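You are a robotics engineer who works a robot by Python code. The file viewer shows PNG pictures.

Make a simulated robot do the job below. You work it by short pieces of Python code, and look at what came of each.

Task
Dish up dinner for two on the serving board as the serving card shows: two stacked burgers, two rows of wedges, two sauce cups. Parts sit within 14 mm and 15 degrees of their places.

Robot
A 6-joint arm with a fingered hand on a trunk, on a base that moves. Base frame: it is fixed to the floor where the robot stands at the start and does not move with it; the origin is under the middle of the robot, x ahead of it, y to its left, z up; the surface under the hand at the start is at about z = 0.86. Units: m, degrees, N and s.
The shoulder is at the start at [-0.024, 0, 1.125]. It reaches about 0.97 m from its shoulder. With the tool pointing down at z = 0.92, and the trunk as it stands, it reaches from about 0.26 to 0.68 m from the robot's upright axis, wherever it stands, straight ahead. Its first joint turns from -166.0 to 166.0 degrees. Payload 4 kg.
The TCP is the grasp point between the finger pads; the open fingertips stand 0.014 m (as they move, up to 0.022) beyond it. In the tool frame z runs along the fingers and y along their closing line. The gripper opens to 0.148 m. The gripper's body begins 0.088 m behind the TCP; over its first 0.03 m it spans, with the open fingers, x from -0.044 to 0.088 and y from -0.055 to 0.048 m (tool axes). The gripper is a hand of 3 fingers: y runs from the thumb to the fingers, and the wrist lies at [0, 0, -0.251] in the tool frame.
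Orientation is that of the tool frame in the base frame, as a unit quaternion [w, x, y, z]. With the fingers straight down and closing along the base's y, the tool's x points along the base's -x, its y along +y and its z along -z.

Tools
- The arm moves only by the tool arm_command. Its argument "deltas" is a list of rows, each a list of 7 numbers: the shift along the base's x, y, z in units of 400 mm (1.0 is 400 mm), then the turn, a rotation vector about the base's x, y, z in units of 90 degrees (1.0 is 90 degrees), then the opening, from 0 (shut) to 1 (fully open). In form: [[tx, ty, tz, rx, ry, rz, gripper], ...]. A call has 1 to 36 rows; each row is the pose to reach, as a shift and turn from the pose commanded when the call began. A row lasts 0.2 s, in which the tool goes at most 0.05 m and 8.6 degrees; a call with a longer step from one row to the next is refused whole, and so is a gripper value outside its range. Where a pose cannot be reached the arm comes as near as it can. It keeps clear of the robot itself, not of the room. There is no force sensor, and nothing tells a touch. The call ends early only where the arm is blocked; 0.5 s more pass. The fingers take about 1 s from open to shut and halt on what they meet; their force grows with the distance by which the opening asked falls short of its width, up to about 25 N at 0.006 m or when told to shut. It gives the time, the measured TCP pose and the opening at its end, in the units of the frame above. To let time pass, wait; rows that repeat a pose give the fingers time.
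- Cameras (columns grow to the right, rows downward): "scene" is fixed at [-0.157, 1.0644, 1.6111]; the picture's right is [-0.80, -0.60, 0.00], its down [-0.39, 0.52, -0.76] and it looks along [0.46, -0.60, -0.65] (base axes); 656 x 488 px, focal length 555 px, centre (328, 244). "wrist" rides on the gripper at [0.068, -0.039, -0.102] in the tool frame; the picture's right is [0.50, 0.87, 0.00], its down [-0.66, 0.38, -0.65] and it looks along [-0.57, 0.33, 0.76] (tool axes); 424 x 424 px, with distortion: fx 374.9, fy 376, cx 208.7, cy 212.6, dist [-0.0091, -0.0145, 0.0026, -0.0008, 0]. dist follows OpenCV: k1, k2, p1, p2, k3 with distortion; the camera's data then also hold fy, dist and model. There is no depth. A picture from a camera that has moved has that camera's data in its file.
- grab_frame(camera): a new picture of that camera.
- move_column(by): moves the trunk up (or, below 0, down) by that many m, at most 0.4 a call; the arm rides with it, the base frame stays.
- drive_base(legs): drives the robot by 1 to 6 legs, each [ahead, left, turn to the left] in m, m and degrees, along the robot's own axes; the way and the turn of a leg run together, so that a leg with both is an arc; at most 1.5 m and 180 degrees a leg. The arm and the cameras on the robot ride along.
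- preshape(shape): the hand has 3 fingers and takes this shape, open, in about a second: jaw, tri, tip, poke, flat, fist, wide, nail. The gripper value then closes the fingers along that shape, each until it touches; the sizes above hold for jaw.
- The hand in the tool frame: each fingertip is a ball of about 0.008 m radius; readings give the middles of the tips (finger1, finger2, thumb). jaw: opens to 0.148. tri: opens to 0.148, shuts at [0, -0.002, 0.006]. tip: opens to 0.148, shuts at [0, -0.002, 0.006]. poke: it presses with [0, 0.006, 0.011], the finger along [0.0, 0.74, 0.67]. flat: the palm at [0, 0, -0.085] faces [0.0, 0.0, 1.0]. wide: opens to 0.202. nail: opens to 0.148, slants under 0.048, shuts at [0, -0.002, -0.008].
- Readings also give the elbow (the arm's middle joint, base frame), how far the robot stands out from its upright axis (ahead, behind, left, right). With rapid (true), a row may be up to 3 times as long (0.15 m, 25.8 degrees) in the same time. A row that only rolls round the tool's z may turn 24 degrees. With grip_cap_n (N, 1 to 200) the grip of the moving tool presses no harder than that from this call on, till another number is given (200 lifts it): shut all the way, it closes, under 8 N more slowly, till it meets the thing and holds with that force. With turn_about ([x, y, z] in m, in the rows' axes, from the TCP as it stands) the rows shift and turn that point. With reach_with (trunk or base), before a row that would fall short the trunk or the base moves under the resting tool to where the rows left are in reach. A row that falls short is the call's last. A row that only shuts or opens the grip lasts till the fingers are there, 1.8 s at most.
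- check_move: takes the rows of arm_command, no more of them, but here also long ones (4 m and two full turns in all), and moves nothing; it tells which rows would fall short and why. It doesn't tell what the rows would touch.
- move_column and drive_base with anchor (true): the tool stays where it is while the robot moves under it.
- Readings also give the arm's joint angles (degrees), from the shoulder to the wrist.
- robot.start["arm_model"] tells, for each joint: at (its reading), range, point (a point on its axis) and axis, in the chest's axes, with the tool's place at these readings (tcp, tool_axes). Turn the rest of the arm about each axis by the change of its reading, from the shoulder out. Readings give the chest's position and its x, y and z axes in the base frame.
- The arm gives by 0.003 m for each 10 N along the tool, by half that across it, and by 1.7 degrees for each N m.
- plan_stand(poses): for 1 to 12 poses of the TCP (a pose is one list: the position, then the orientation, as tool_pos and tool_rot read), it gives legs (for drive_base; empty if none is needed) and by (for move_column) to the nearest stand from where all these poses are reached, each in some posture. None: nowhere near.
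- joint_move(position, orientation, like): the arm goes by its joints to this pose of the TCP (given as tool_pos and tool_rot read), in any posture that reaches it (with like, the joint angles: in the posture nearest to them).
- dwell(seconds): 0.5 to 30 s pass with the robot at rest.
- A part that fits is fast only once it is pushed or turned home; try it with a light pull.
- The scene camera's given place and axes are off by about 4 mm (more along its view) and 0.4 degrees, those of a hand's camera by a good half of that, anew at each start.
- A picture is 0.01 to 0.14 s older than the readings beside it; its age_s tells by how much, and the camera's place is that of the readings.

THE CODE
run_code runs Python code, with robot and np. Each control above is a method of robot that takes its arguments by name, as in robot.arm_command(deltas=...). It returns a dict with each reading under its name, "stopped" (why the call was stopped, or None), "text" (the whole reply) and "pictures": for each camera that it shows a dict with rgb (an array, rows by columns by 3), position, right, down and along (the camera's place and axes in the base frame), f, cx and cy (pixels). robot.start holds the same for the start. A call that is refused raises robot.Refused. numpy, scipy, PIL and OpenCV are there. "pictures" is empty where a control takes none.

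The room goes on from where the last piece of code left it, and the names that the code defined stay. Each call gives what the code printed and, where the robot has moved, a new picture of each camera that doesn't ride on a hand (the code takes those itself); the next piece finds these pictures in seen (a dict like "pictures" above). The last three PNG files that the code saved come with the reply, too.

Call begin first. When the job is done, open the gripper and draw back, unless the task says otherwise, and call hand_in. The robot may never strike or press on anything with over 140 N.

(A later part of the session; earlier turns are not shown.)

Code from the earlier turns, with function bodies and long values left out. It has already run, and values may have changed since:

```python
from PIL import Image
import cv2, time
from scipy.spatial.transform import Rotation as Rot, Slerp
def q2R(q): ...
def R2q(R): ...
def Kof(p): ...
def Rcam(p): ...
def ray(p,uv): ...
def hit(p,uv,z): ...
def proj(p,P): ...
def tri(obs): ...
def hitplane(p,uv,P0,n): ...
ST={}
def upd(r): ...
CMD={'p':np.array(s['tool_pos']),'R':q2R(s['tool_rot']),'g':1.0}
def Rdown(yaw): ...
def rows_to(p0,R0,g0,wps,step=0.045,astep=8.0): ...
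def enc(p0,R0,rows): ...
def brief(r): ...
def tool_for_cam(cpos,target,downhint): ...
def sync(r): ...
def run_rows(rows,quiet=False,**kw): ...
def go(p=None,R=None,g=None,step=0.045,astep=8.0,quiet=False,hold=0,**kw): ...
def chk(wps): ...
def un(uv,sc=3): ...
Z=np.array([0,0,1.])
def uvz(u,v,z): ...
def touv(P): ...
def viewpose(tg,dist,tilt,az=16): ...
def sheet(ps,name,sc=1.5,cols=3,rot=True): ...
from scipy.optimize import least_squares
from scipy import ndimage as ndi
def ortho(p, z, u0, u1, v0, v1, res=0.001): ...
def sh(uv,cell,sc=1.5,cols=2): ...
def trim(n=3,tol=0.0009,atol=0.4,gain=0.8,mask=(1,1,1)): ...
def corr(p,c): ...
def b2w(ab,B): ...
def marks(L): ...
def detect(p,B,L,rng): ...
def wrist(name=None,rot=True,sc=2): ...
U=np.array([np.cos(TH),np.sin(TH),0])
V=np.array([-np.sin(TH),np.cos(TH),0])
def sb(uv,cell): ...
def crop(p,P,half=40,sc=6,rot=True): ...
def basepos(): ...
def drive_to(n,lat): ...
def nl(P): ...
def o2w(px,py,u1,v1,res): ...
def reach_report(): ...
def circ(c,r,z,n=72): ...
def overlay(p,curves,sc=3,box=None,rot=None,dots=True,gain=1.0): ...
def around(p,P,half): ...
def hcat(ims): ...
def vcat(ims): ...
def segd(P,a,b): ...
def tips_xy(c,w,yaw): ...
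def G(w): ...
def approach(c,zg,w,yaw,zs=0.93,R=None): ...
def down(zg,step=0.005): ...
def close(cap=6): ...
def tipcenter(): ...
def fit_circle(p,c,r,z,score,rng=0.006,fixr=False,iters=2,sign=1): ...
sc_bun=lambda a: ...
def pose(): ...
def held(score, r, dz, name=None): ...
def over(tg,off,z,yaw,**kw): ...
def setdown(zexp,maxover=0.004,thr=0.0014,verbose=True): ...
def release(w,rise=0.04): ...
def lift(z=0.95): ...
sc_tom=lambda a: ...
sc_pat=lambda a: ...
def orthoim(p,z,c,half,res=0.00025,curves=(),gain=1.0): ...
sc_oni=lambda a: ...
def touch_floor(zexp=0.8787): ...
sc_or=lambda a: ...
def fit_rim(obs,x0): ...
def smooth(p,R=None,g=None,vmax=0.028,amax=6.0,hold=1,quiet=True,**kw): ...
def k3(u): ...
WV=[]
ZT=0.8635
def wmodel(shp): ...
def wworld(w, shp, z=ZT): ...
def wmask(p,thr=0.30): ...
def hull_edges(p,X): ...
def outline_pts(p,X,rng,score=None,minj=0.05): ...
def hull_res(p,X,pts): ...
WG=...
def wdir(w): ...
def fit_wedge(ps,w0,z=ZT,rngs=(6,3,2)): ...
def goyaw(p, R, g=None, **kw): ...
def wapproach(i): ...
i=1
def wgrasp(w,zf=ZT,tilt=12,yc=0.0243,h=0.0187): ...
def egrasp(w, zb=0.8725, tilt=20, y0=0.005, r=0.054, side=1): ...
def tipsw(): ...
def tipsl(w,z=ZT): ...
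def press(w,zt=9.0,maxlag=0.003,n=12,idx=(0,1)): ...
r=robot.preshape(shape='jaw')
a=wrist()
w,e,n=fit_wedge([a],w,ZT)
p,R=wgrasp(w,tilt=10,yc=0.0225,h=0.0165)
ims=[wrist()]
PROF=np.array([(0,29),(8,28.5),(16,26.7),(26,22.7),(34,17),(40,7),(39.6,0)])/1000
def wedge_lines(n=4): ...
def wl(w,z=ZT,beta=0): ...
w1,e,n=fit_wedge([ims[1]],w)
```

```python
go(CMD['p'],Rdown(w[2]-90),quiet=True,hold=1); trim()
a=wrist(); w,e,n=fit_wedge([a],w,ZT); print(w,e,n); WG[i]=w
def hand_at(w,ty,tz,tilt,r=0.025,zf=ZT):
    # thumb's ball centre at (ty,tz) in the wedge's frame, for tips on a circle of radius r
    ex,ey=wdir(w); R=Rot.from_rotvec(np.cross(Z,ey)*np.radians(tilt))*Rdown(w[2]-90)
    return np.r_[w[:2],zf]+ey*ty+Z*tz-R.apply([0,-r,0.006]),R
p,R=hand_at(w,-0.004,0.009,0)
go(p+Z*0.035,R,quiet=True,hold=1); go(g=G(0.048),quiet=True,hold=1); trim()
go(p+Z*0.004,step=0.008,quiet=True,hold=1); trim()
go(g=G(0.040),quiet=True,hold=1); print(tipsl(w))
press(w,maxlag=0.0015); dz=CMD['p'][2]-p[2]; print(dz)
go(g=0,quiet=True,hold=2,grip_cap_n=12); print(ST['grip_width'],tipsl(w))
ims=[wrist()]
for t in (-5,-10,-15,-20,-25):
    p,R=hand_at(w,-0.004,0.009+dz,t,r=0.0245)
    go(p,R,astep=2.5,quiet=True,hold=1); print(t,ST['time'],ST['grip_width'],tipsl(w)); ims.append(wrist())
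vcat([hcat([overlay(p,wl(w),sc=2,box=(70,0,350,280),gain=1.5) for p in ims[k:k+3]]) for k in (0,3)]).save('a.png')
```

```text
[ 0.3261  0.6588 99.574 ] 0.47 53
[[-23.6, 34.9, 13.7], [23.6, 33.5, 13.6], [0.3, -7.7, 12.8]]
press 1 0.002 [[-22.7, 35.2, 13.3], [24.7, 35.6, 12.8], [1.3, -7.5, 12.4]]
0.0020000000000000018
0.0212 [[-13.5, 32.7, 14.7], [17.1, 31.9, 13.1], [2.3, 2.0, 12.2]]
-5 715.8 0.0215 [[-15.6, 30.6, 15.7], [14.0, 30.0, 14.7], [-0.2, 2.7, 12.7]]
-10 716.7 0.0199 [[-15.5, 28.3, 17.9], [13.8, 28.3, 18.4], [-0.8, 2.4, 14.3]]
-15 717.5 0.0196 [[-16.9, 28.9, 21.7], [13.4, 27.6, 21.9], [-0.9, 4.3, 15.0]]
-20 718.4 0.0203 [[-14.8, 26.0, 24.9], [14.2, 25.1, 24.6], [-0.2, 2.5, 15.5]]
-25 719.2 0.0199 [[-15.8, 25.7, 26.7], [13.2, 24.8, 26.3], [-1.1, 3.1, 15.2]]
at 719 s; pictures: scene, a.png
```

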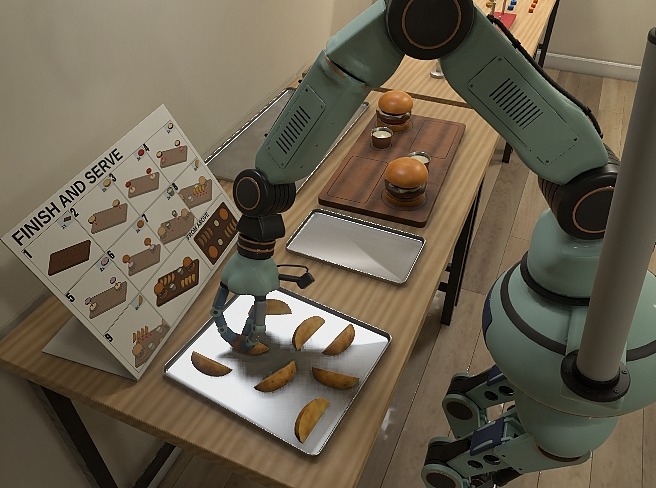

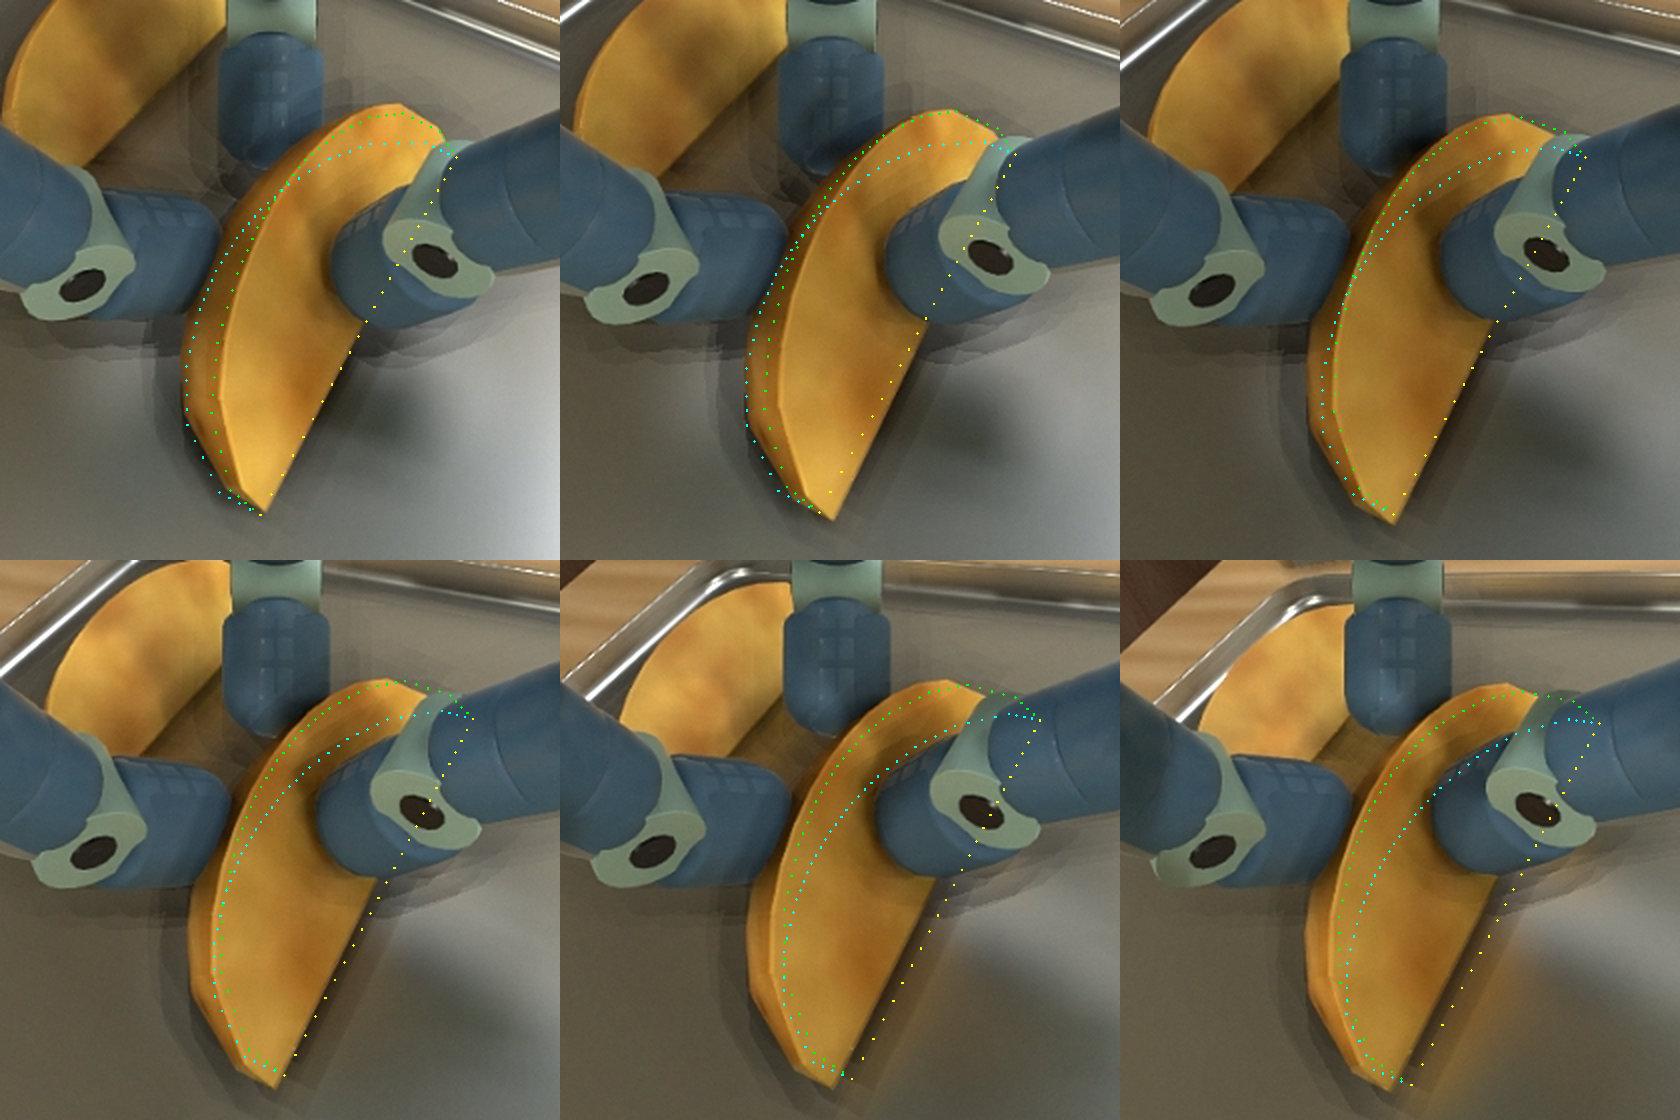

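```python
ims=[wrist()]
for k in range(5):
    go(CMD['p']+[0,0,0.002],quiet=True,hold=1); print(ST['time'],ST['grip_width'],tipsl(w)); ims.append(wrist())
    if ST['grip_width']<0.015: break
sheet(ims,'a.png',sc=1.3)
```

```text
720.1 0.0177 [[-8.3, 21.8, 29.8], [8.3, 22.9, 30.4], [1.0, 8.0, 22.6]]
721.0 0.0123 [[-10.8, 22.1, 31.7], [8.3, 21.1, 31.5], [-1.2, 7.9, 24.1]]
at 721 s; pictures: scene, a.png
```

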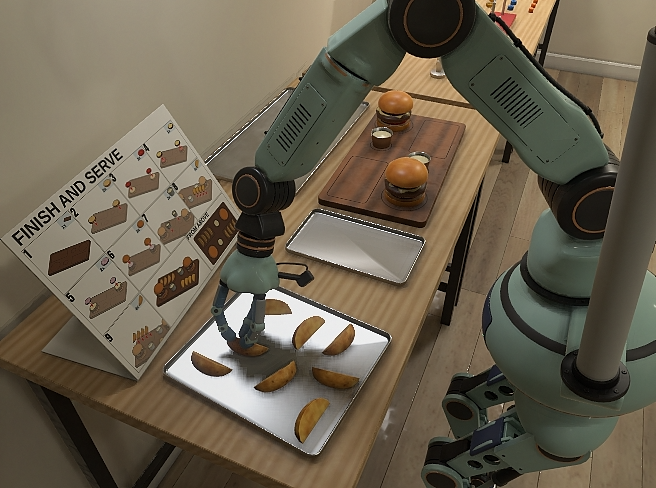

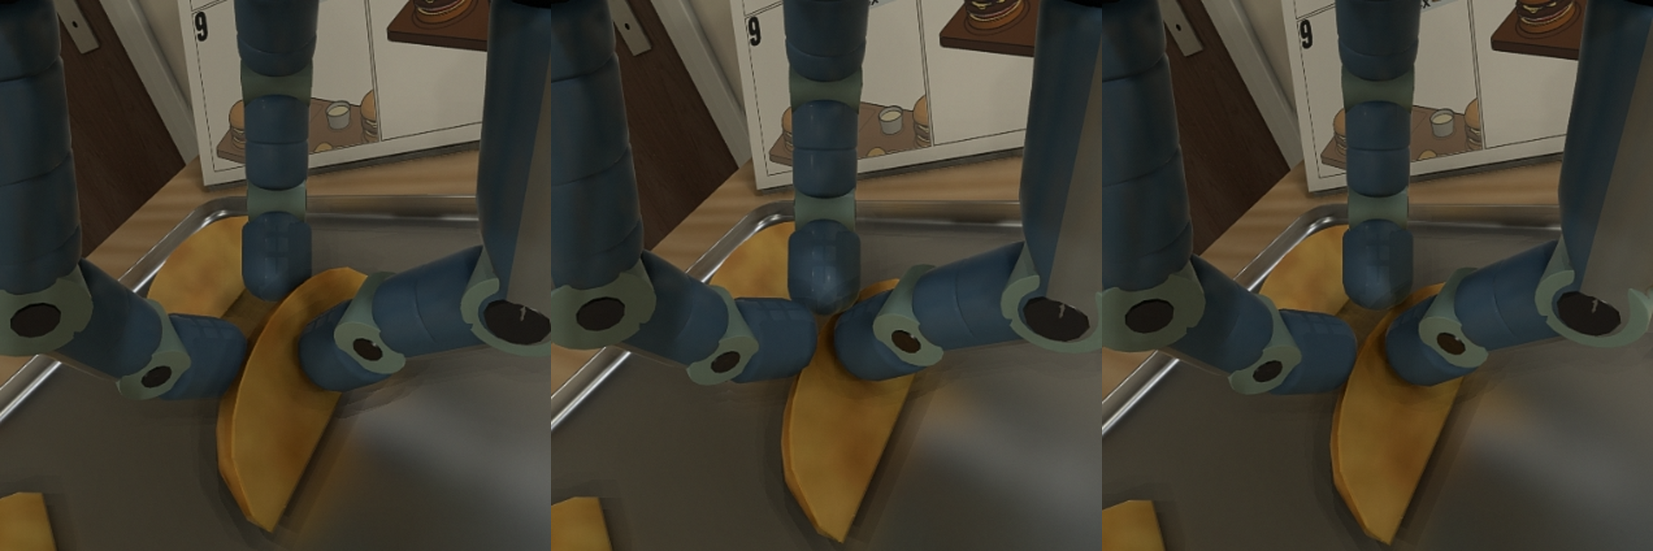

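```python
go(CMD['p']+[0,0,0.012],g=G(0.04),quiet=True,hold=1)
go(CMD['p']+[-0.02,0,0.05],Rdown(6),g=G(0.1),quiet=True,hold=1)
p,R=viewpose((0.29,0.72,0.87),0.30,12,60); print(chk([(p,R)])); go(p,R,1,hold=1,quiet=True); trim(); WV2=[wrist()]
p,R=viewpose((0.31,0.76,0.87),0.22,41,20); print(p,chk([(p,R)])); go(p,R,hold=1,quiet=True); trim(); WV2.append(wrist())
def orthoxy(p,z,x0,x1,y0,y1,res=0.0004):
    global U,V
    U0,V0=U,V; U,V=np.array([1.,0,0]),np.array([0,1.,0])
    o=ortho(p,z,x0,x1,y0,y1,res); U,V=U0,V0; return o
Gs=[cv2.cvtColor(orthoxy(p,0.874,0.08,0.44,0.48,0.82),cv2.COLOR_RGB2GRAY) for p in (WV[0],WV[3],WV2[0])]
Image.fromarray(np.clip(np.dstack(Gs)*1.6,0,255).astype(np.uint8)).save('b.png')
sheet(WV2,'a.png',sc=2)
```

```text
every row is in reach
[0.2496 0.7378 0.9347] every row is in reach
at 730 s; pictures: scene, b.png, a.png
```

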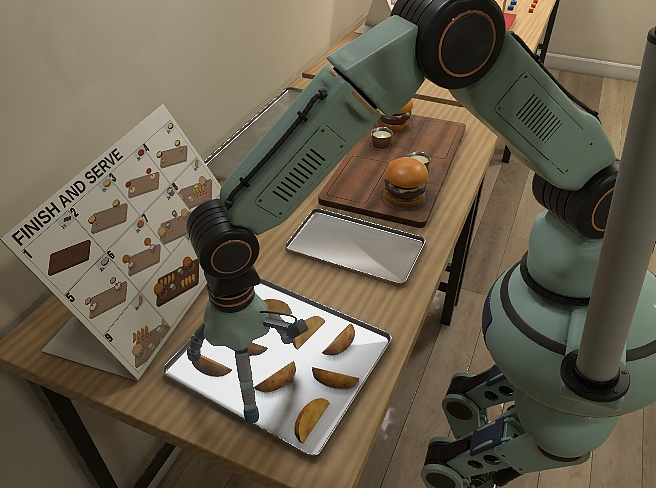

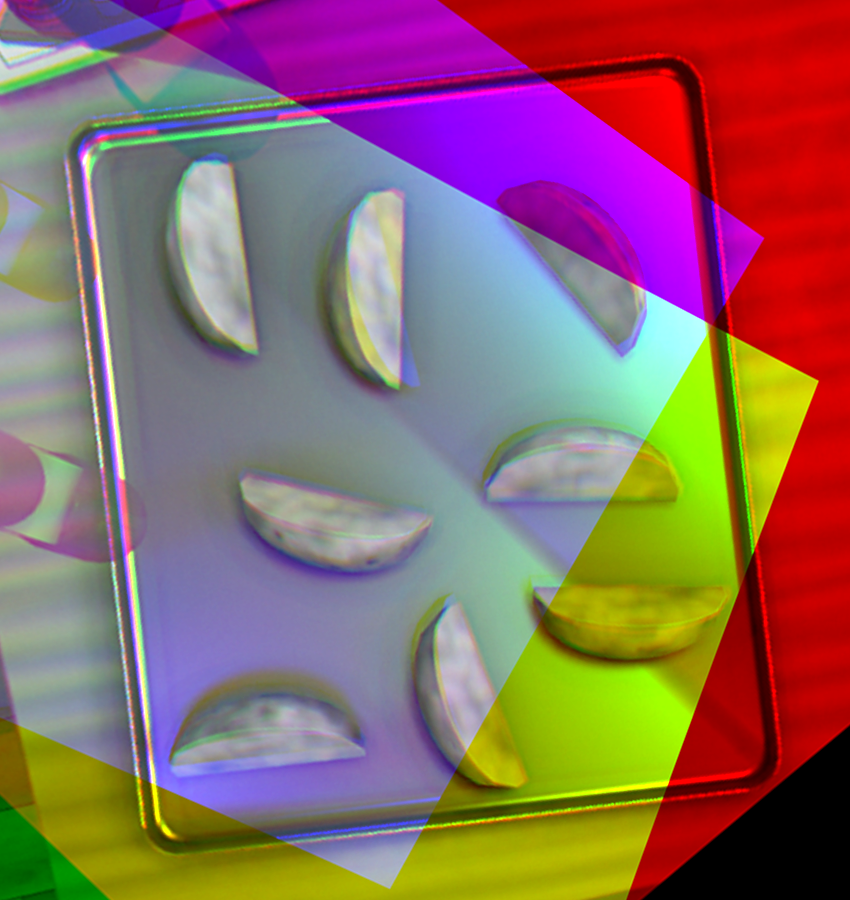

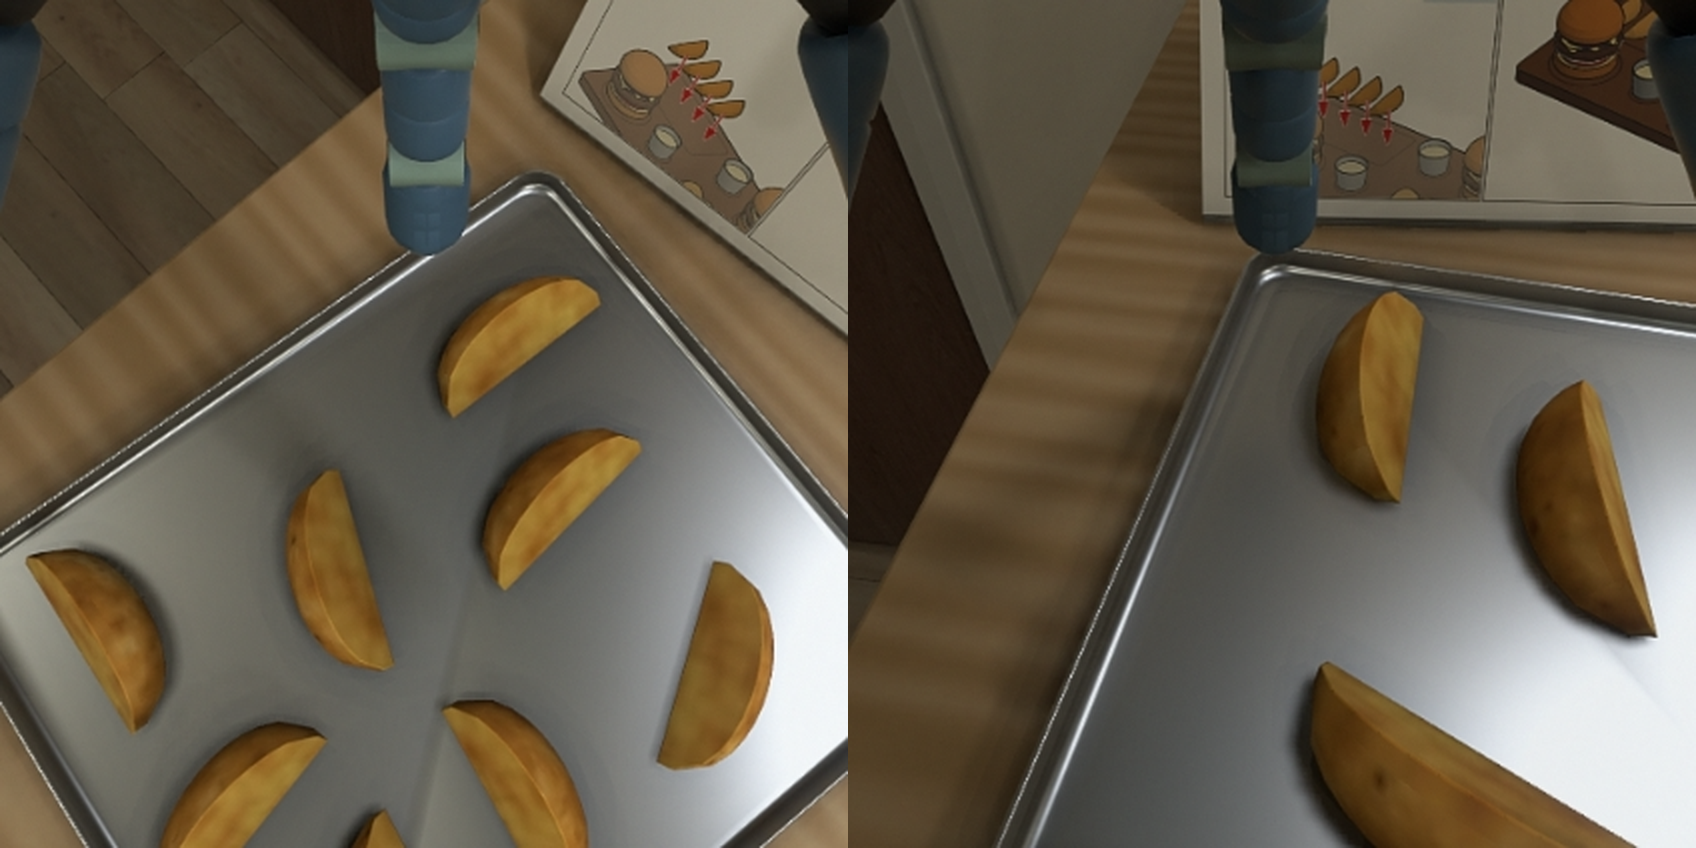

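```python
RIMS={'left':(np.array([0.376,0.7932]),96.4),'right':(np.array([0.408,0.5392]),-83.55),'far':(np.array([0.3924,0.78]),6.5),'near':(np.array([0.0988,0.748]),186.3)}
def rimframe(name,near):
    P,a=RIMS[name]; ex,ey=wdir([0,0,a]); t=(np.array(near[:2])-P)@ex[:2]; return np.r_[P+t*ex[:2],a]
def hand_T(w,ty,tz,tilt,tt,zf=ZT):
    ex,ey=wdir(w); R=Rot.from_rotvec(np.cross(Z,ey)*np.radians(tilt))*Rdown(w[2]-90)
    return np.r_[w[:2],zf]+ey*ty+Z*tz-R.apply(tt),R
def look(i,z=0.075):
    w=WG[i]; p,R=hand_T(w,-0.004,0.010,0,[0,-0.024,0.006])
    c=chk([(p+Z*z,R),(p,R)]); assert 'every' in c,c
    goyaw(p+Z*0.11,R,G(0.09)); go(p+Z*0.055,quiet=True,hold=1); trim()
    a=wrist(); w,e,n=fit_wedge([a],WG[i]); print('wedge',WG[i],'->',w,e,n)
    assert np.linalg.norm(w[:2]-WG[i][:2])<0.008 and abs(w[2]-WG[i][2])<10 and e<0.9
    WG[i]=w; return a
def grab(i,wo=0.046):
    w=WG[i]; p,R=hand_T(w,-0.003,0.0102,0,[0,-0.024,0.006])
    go(p+Z*0.03,R,G(wo),quiet=True,hold=1); trim(n=2)
    go(p+Z*0.004,step=0.008,quiet=True,hold=1); trim(n=2)
    go(p,step=0.002,quiet=True,hold=1); trim(n=2); print('open',tipsl(w))
    go(g=0,quiet=True,hold=2,grip_cap_n=11); print('shut',ST['grip_width'],tipsl(w))
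def tt_now(): return np.array([0,np.array(ST['fingertips'])[2,1],0.006])
def tipstep(F,dist,tilt,tz=0.0098,step=0.006,astep=3.0,fix=True):
    p,R=hand_T(F,-dist,tz,tilt,TT); go(p,R,step=step,astep=astep,quiet=True,hold=1)
    if fix: trim(n=1,tol=0.0012,atol=2,gain=0.7)
    print('step',dist,tilt,ST['grip_width'],tipsl(F))
i=0; ims=[look(i)]
F=rimframe('left',[0.315,0.78]); print(F)
pe,Re=hand_T(F,-0.021,0.01,-40,[0,-0.022,0.006]); print(chk([(pe,Re)]))
grab(i); TT=tt_now(); ims.append(wrist())
tipstep(F,0.052,0); ims.append(wrist())
tipstep(F,0.052,-12); tipstep(F,0.050,-26); ims.append(wrist())
sheet(ims,'a.png',sc=1.5,cols=2)
```

```text
wedge [ 0.341   0.7252 97.6085] -> [ 0.3412  0.7263 98.3074] 0.55 56
[ 0.3143  0.7863 96.4   ]
every row is in reach
open [[-26.1, 36.3, 12.1], [27.4, 35.7, 12.2], [0.2, -9.5, 12.5]]
shut 0.0266 [[-9.7, 30.0, 16.9], [10.7, 31.6, 15.6], [-0.5, 0.5, 14.1]]
step 0.052 0 0.0252 [[-10.5, -23.7, 15.1], [11.4, -22.7, 14.3], [-0.4, -53.2, 13.8]]
step 0.052 -12 0.0256 [[-10.1, -23.0, 19.9], [10.6, -22.6, 20.1], [0.5, -50.8, 12.4]]
step 0.05 -26 0.0257 [[-12.5, -25.4, 24.6], [10.8, -23.7, 25.5], [-0.3, -49.5, 11.6]]
at 746 s; pictures: scene, a.png
```

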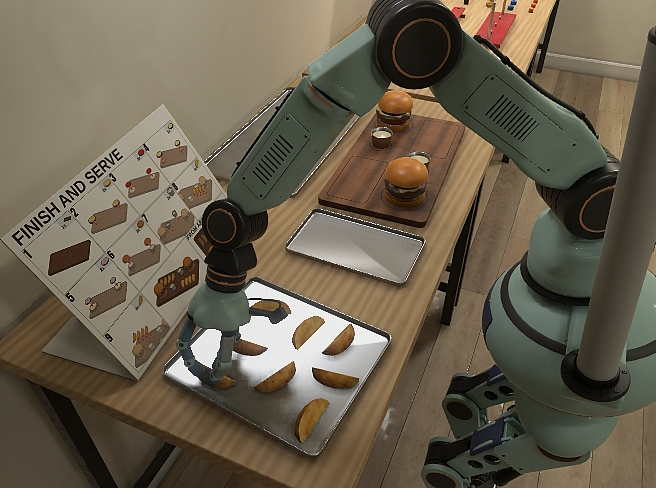

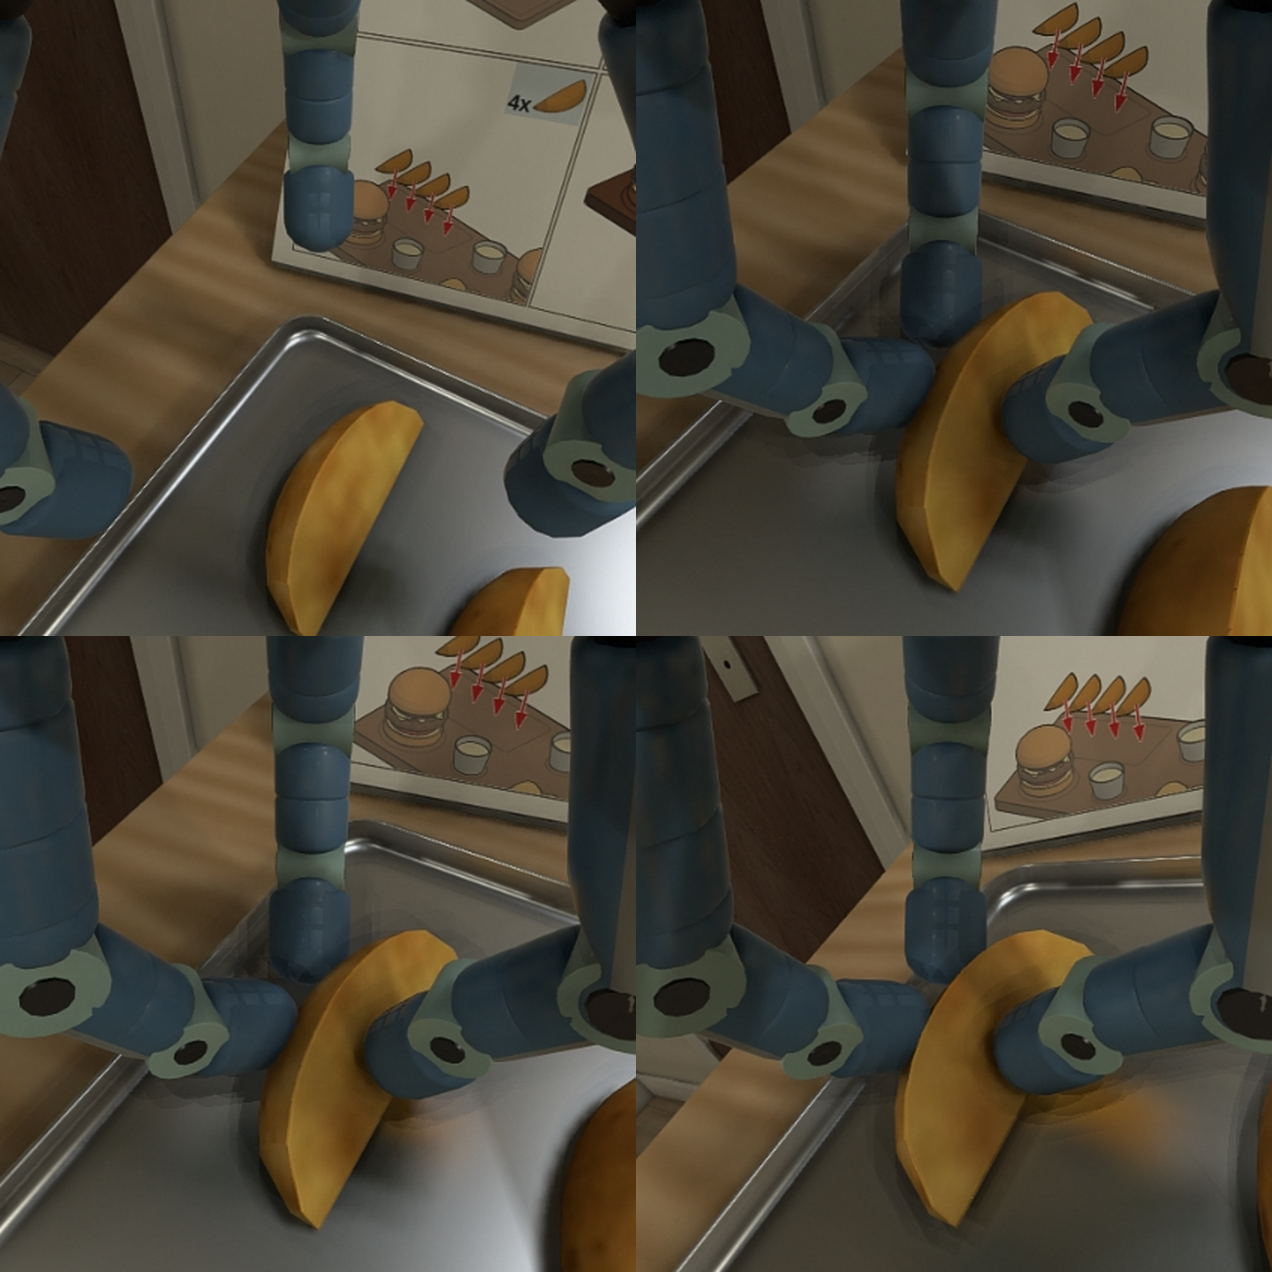

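```python
def wmodel2():
    pr=np.vstack([PROF[::-1]*[-1,1],PROF[1:]]); an=np.radians(np.linspace(0,48,6))
    return np.vstack([np.c_[pr[:,0],pr[:,1]*np.cos(a),pr[:,1]*np.sin(a)] for a in an])
WM=wmodel2()
def w6(x,M=None):
    # x: thin edge middle (x,y), skin direction, z, tip angle, roll
    M=WM if M is None else M; ex,ey=wdir(x); Rb=Rot.from_euler('xy',[x[4],x[5]],degrees=True)
    return np.array([x[0],x[1],x[3]])+Rb.apply(M)@np.array([ex,ey,Z])
def w6l(x): return [w6(x,M) for M in wedge_lines()]
def ridge_pts(p,x,rng=5):
    g=ndi.gaussian_filter(p['rgb'][...,1].astype(float),0.6); m=wmask(p); uv=proj(p,w6(x,wedge_lines()[0])); out=[]
    for k in range(6,len(uv)-6):
        e=uv[k+1]-uv[k-1]; e/=np.linalg.norm(e); n=np.array([e[1],-e[0]]); ts=np.arange(-rng-2,rng+2,0.25); q=uv[k]+ts[:,None]*n
        if q.min()<1 or q.max()>422: continue
        if ndi.map_coordinates(m,q[:,::-1].T,order=1).min()<0.25: continue
        v=ndi.map_coordinates(g,q[:,::-1].T,order=1); d=v[8:-8]-(v[:-16]+v[16:])/2; j=np.argmax(d)
        if d[j]>3: out.append(q[j+8])
    return np.array(out).reshape(-1,2)
def poly_res(uv,pts):
    a=uv[:-1][None]; b=uv[1:][None]; P=pts[:,None]; t=np.clip(((P-a)*(b-a)).sum(-1)/(((b-a)**2).sum(-1)+1e-9),0,1)
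    return np.linalg.norm(P-a-t[...,None]*(b-a),axis=-1).min(1)
def fit6(ps,x0,free=(0,1,2,4),rngs=(14,8,4,3),ridge=True):
    x=np.array(x0,float); free=list(free); ms=[wmask(p) for p in ps]; sc=np.array([0.001,0.001,1,0.001,1,1])
    for rng in rngs:
        pts=[outline_pts(p,w6(x),rng,m,minj=0.12) for p,m in zip(ps,ms)]
        rp=[ridge_pts(p,x,rng) if ridge and rng<10 else np.zeros((0,2)) for p in ps]
        def res(y):
            xx=x.copy(); xx[free]=y; o=[hull_res(p,w6(xx),q) for p,q in zip(ps,pts) if len(q)]
            o+=[poly_res(proj(p,w6(xx,wedge_lines(1)[0])),q) for p,q in zip(ps,rp) if len(q)]
            return np.concatenate(o)
        f=least_squares(res,x[free],loss='soft_l1',f_scale=0.7,x_scale=sc[free]); x[free]=f.x
    return x,round(float(np.median(np.abs(f.fun))),2),len(f.fun)
def inF(x,F):
    ex,ey=wdir(F); d=np.r_[x[:2]-F[:2],0]; return 'x %.1f y %.1f yaw %.1f z %.1f beta %.1f roll %.1f'%(d@ex*1000,d@ey*1000,x[2]-F[2],(x[3]-ZT)*1000,x[4],x[5])
def atF(F,y,beta=0): ex,ey=wdir(F); return np.r_[F[:2]+ey[:2]*y,F[2],ZT,beta,0]
o=[]
for p,x0 in [(ims[2],atF(F,-0.053,0)),(ims[3],atF(F,-0.049,12))]:
    x,e,n=fit6([p],x0); print(inF(x,F),e,n); o.append(overlay(p,w6l(x),sc=3,box=(80,0,340,260),gain=1.4))
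hcat(o).save('a.png')
```

```text
x 0.0 y -54.3 yaw 1.2 z 0.0 beta 6.5 roll 0.0 0.55 57
x 2.2 y -43.7 yaw 0.9 z 0.0 beta 13.0 roll 0.0 0.45 35
at 746 s; pictures: a.png
```

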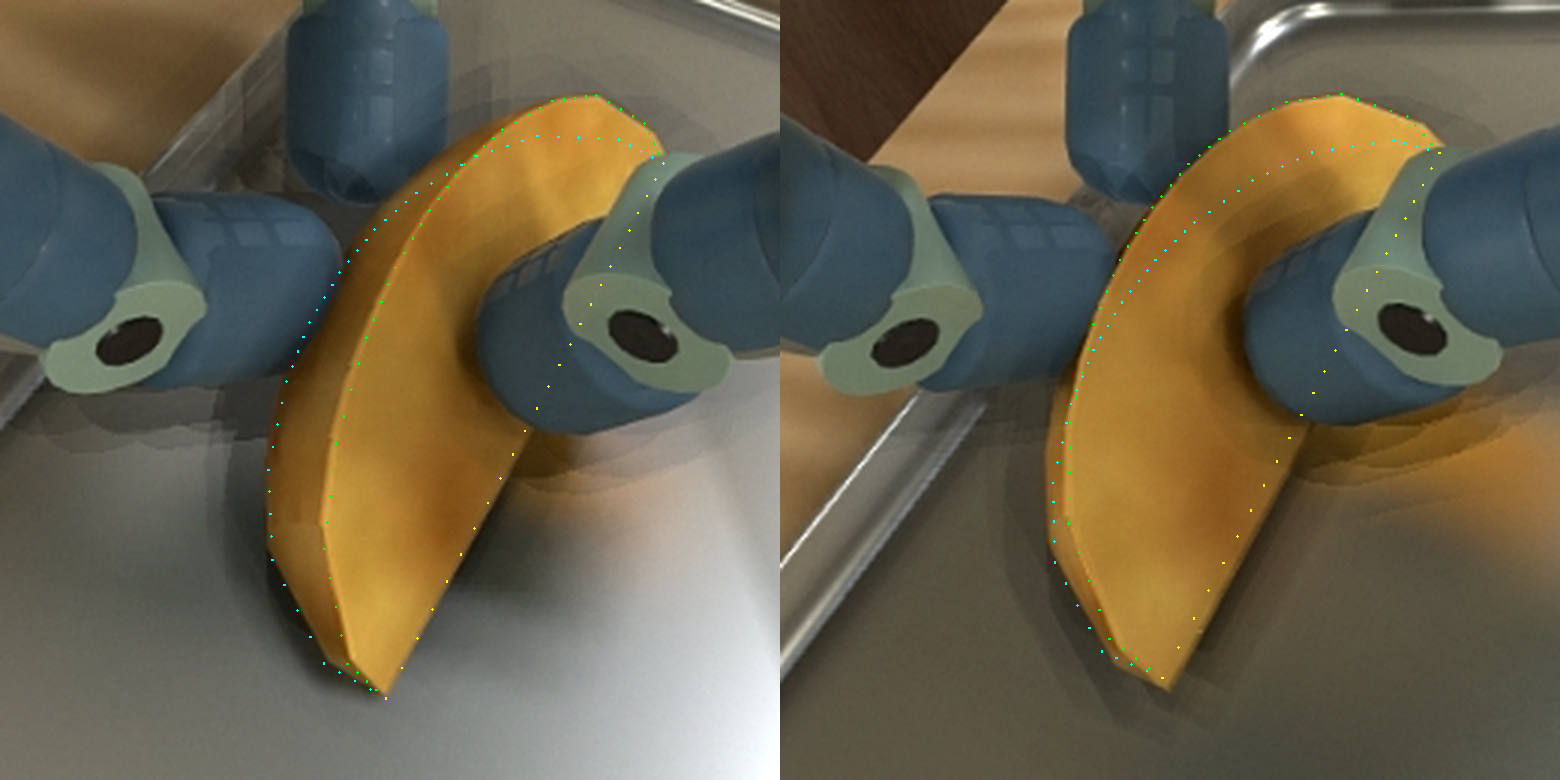

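```python
r=upd(robot.dwell(seconds=0.5)); print(r['text']); print(CMD['p'])
go(g=G(0.046),quiet=True,hold=1); print(ST['fingertips'],ST['grip_width'],tipsl(F))
p=wrist(); x,e,n=fit6([p],atF(F,-0.046,0),free=(0,1,2)); print(inF(x,F),e,n)
overlay(p,w6l(x),sc=2,gain=1.4).save('a.png')
```

```text
time: 746.3
tool_pos: [0.3173, 0.7518, 0.8875]
tool_rot: [-0.01, -0.054, 0.974, 0.221]
grip_width: 0.0257
shape: jaw
fingertips: [[0.0117, 0.0085, 0.0034], [-0.0116, 0.0105, 0.0034], [-0.0006, -0.0188, 0.0048]]
joint angles: [-30.7, 38.0, 0.0, 97.8, 38.1, 26.7, -86.0]
elbow: [0.1674, 0.467, 1.3683]
trunk travel left (down, up): [-0.275, 0.042]
robot x, y, heading: [-0.0294, 0.286, 13.2]
stands out: [0.503, 0.278, 0.405, 0.26]
chest position: [-0.0836, 0.2719, 1.1292]
chest axes: [[0.9651, 0.2258, -0.1325], [-0.2277, 0.9737, 0.0004], [0.1291, 0.0298, 0.9912]]
[0.3181 0.7523 0.8877]
[[0.0269, 0.0146, 0.0062], [-0.0259, 0.0153, 0.0058], [-0.0004, -0.0289, 0.0054]] 0.0456 [[-28.1, -15.9, 25.4], [24.6, -15.4, 26.3], [-0.8, -55.4, 7.4]]
x 3.1 y -45.1 yaw -1.1 z 0.0 beta 0.0 roll 0.0 0.52 34
at 748 s; pictures: scene, a.png
```

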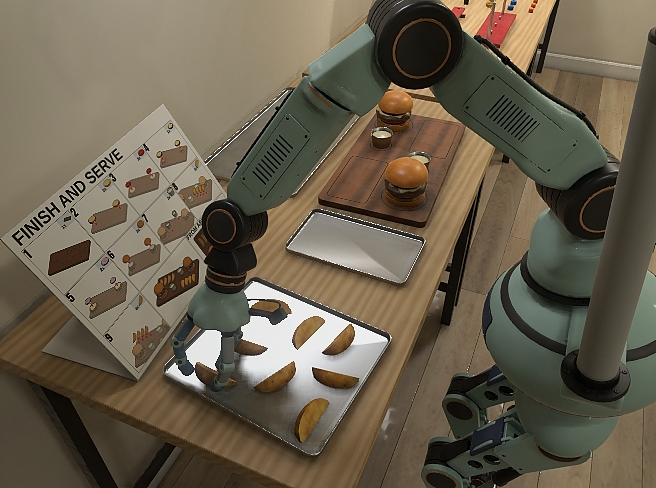

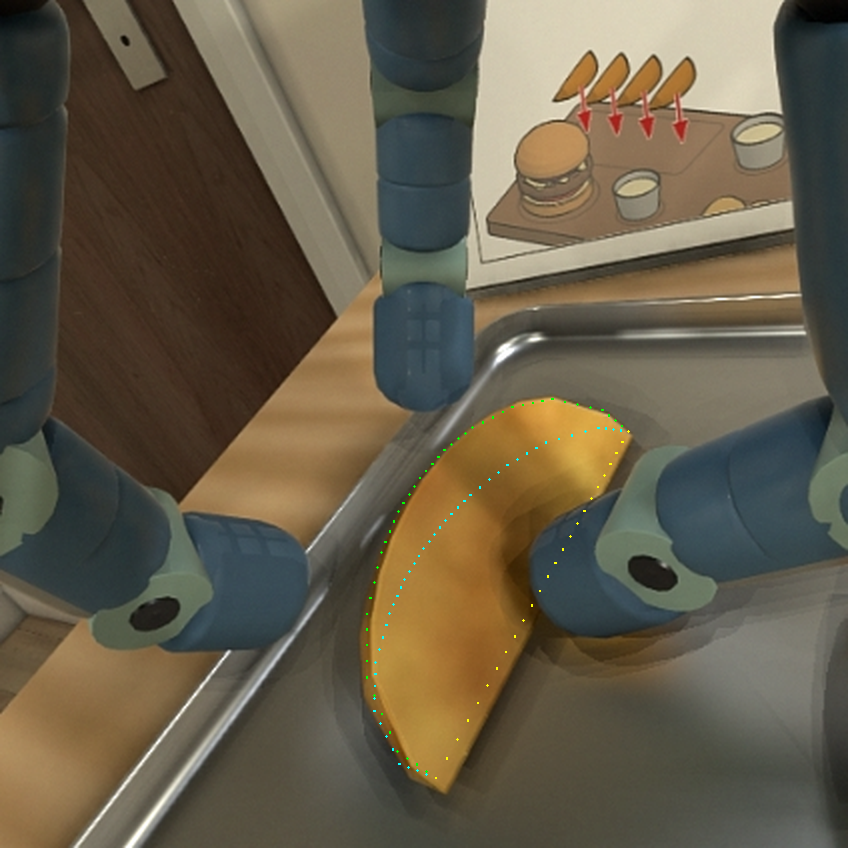

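```python
go(CMD['p']+[0,0,0.025],quiet=True,step=0.01)
WG[i]=x[:3].copy()
p,R=hand_T(WG[i],-0.003,0.0102,0,[0,-0.024,0.006]); go(p+Z*0.04,R,G(0.07),quiet=True,hold=1); trim()
a=wrist(); x,e,n=fit6([a],x,free=(0,1,2)); print(inF(x,F),e,n); WG[i]=w=x[:3].copy()
go(g=G(0.042),quiet=True,hold=1)
p,R=hand_T(w,-0.004,0.016,0,[0,-0.024,0.006]); go(p,R,step=0.008,quiet=True,hold=1); trim(); print(tipsl(F))
ex,ey=wdir(w); go(CMD['p']-ey*0.014,step=0.004,quiet=True,hold=1); print(tipsl(F))
b=wrist(); x,e,n=fit6([b],x-np.r_[ey[:2]*0.009,0,0,0,0],free=(0,1,2)); print(inF(x,F),e,n); WG[i]=w=x[:3].copy()
hcat([overlay(a,[],sc=2,gain=1.4),overlay(b,w6l(x),sc=2,gain=1.4)]).save('a.png')
```

```text
x 0.7 y -46.7 yaw 0.6 z 0.0 beta 0.0 roll 0.0 1.12 62
[[-23.8, -13.2, 16.0], [25.9, -11.7, 16.4], [0.9, -55.6, 15.8]]
[[-25.0, -27.0, 15.5], [24.7, -25.5, 15.9], [-0.2, -69.4, 15.3]]
x 3.3 y -54.5 yaw 1.7 z 0.0 beta 0.0 roll 0.0 0.8 58
at 756 s; pictures: scene, a.png
```

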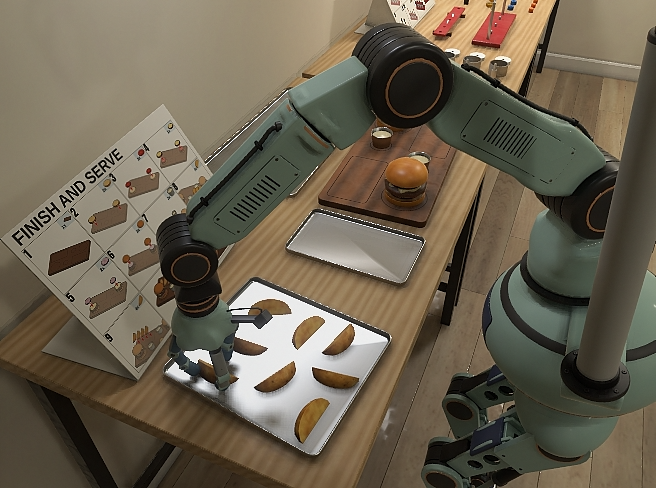

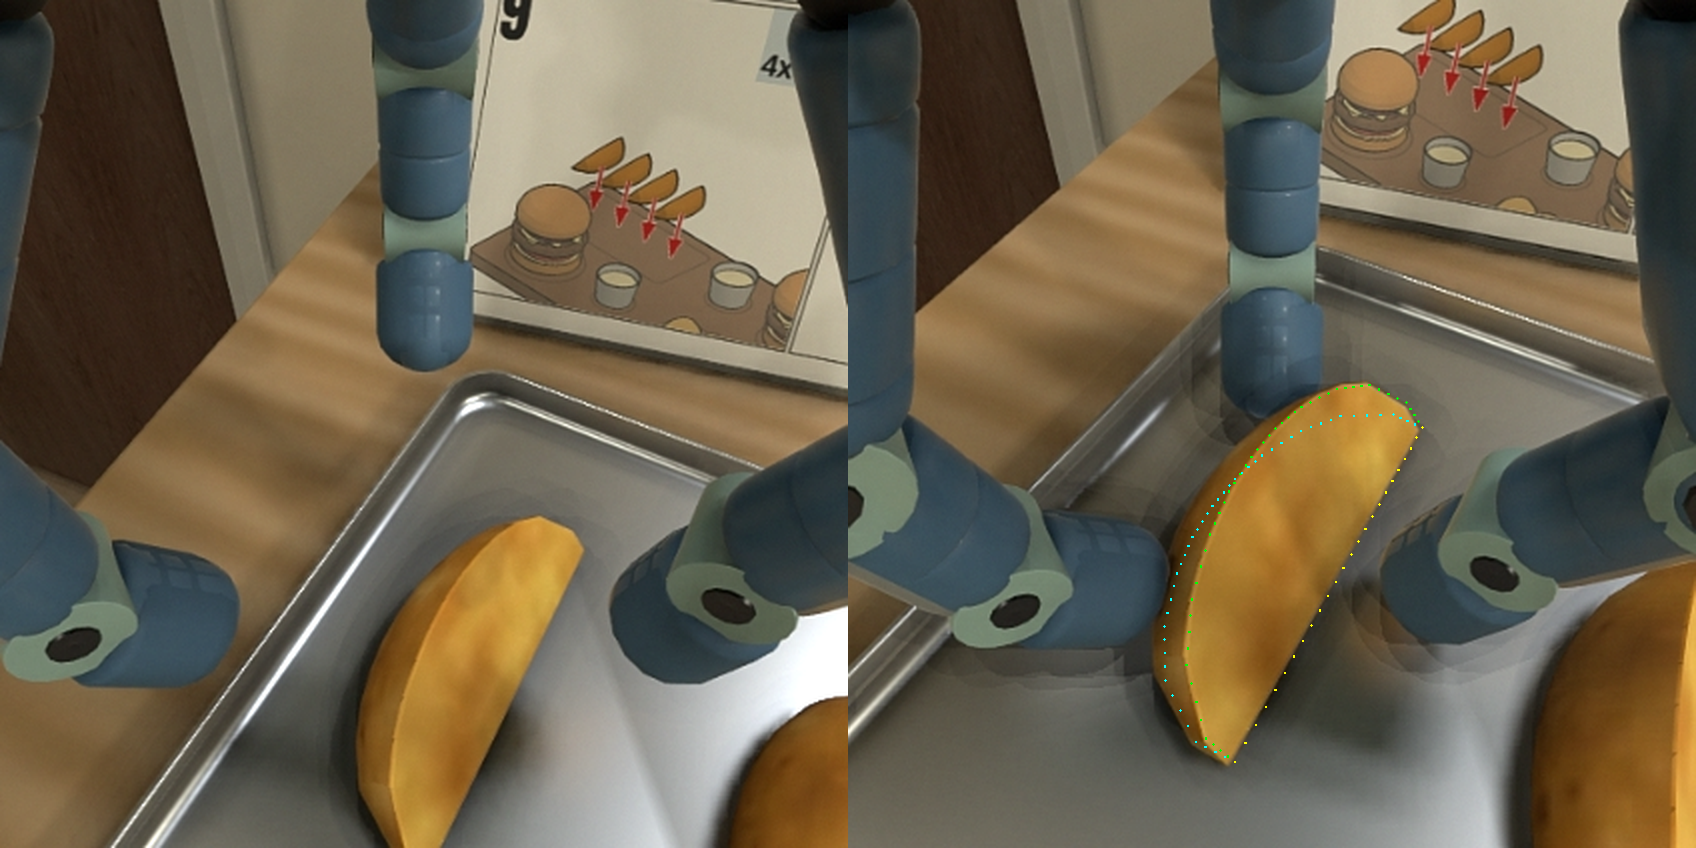

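```python
def floor_down(w,zt=9.6,maxlag=0.004,n=12):
    for k in range(n):
        zs=np.array(tipsl(w))[:,2]; lag=ST['tool_pos'][2]-CMD['p'][2]
        if (zs.mean()<zt and lag>0.0005) or lag>maxlag: break
        go(CMD['p']-[0,0,0.001],quiet=True,hold=1)
    print('floor',k,round(lag,4),tipsl(w))
p,R=hand_T(w,-0.004,0.0125,0,[0,-0.024,0.006]); go(p+Z*0.004,R,step=0.004,quiet=True,hold=1); go(p,quiet=True,hold=1); trim(n=2)
floor_down(w); dz=CMD['p'][2]-(p[2]-0.0035); print('dz',dz)
for wq in (0.033,0.028,0.024):
    go(g=G(wq),quiet=True,hold=1,grip_cap_n=12); print(wq,ST['grip_width'],ST['fingertips'],tipsl(w))
TT=tt_now(); ims=[wrist()]; d0=-tipsl(F)[2][1]/1000; Fw=rimframe('left',w); print(d0)
for t in (-8,-16,-24):
    tipstep(Fw,d0-0.0001*(-t),t,tz=0.009+dz,fix=False); ims.append(wrist())
o=[]
for p,t in zip(ims,(0,8,16,24)):
    x,e,n=fit6([p],atF(Fw,-d0+0.004+t*0.0002,t)); print(t,inF(x,Fw),e,n); o.append(overlay(p,w6l(x),sc=3,box=(80,0,340,260),gain=1.4))
vcat([hcat(o[:2]),hcat(o[2:])]).save('a.png')
```

```text
floor 5 0.0022 [[-25.5, 35.2, 9.4], [24.2, 36.1, 10.0], [-1.2, -7.5, 9.1]]
dz -0.0015000000000000568
0.033 0.032 [[0.0177, 0.009, 0.0046], [-0.0169, 0.0093, 0.004], [-0.0003, -0.022, 0.0047]] [[-18.5, 30.1, 11.5], [16.1, 30.2, 12.3], [-0.6, -1.0, 11.5]]
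0.028 0.0297 [[0.0161, 0.0098, 0.0037], [-0.0155, 0.0099, 0.0041], [-0.0004, -0.0216, 0.0053]] [[-16.7, 30.5, 12.4], [14.9, 30.5, 12.2], [-0.3, -0.9, 10.9]]
0.024 0.029 [[0.016, 0.0102, 0.0044], [-0.0164, 0.0106, 0.0044], [-0.0004, -0.0216, 0.0053]] [[-15.9, 31.4, 12.6], [16.5, 31.7, 12.7], [0.4, -0.4, 11.7]]
0.055
step 0.0542 -8 0.0297 [[-17.9, -22.8, 15.8], [16.1, -22.5, 15.5], [-0.1, -53.1, 10.8]]
step 0.0534 -16 0.0294 [[-16.5, -24.0, 18.0], [17.8, -23.9, 17.9], [1.4, -53.4, 9.1]]
step 0.0526 -24 0.0293 [[-16.4, -23.4, 23.7], [17.9, -23.2, 23.7], [0.9, -49.9, 11.7]]
0 x -1.9 y -53.7 yaw 6.6 z 0.0 beta 7.0 roll 0.0 0.85 58
8 x -2.3 y -51.6 yaw 6.2 z 0.0 beta 7.9 roll 0.0 0.85 54
16 x 0.4 y -47.9 yaw 3.4 z 0.0 beta 16.9 roll 0.0 0.46 51
24 x -0.1 y -46.1 yaw 5.2 z 0.0 beta 24.3 roll 0.0 0.49 54
at 767 s; pictures: scene, a.png
```

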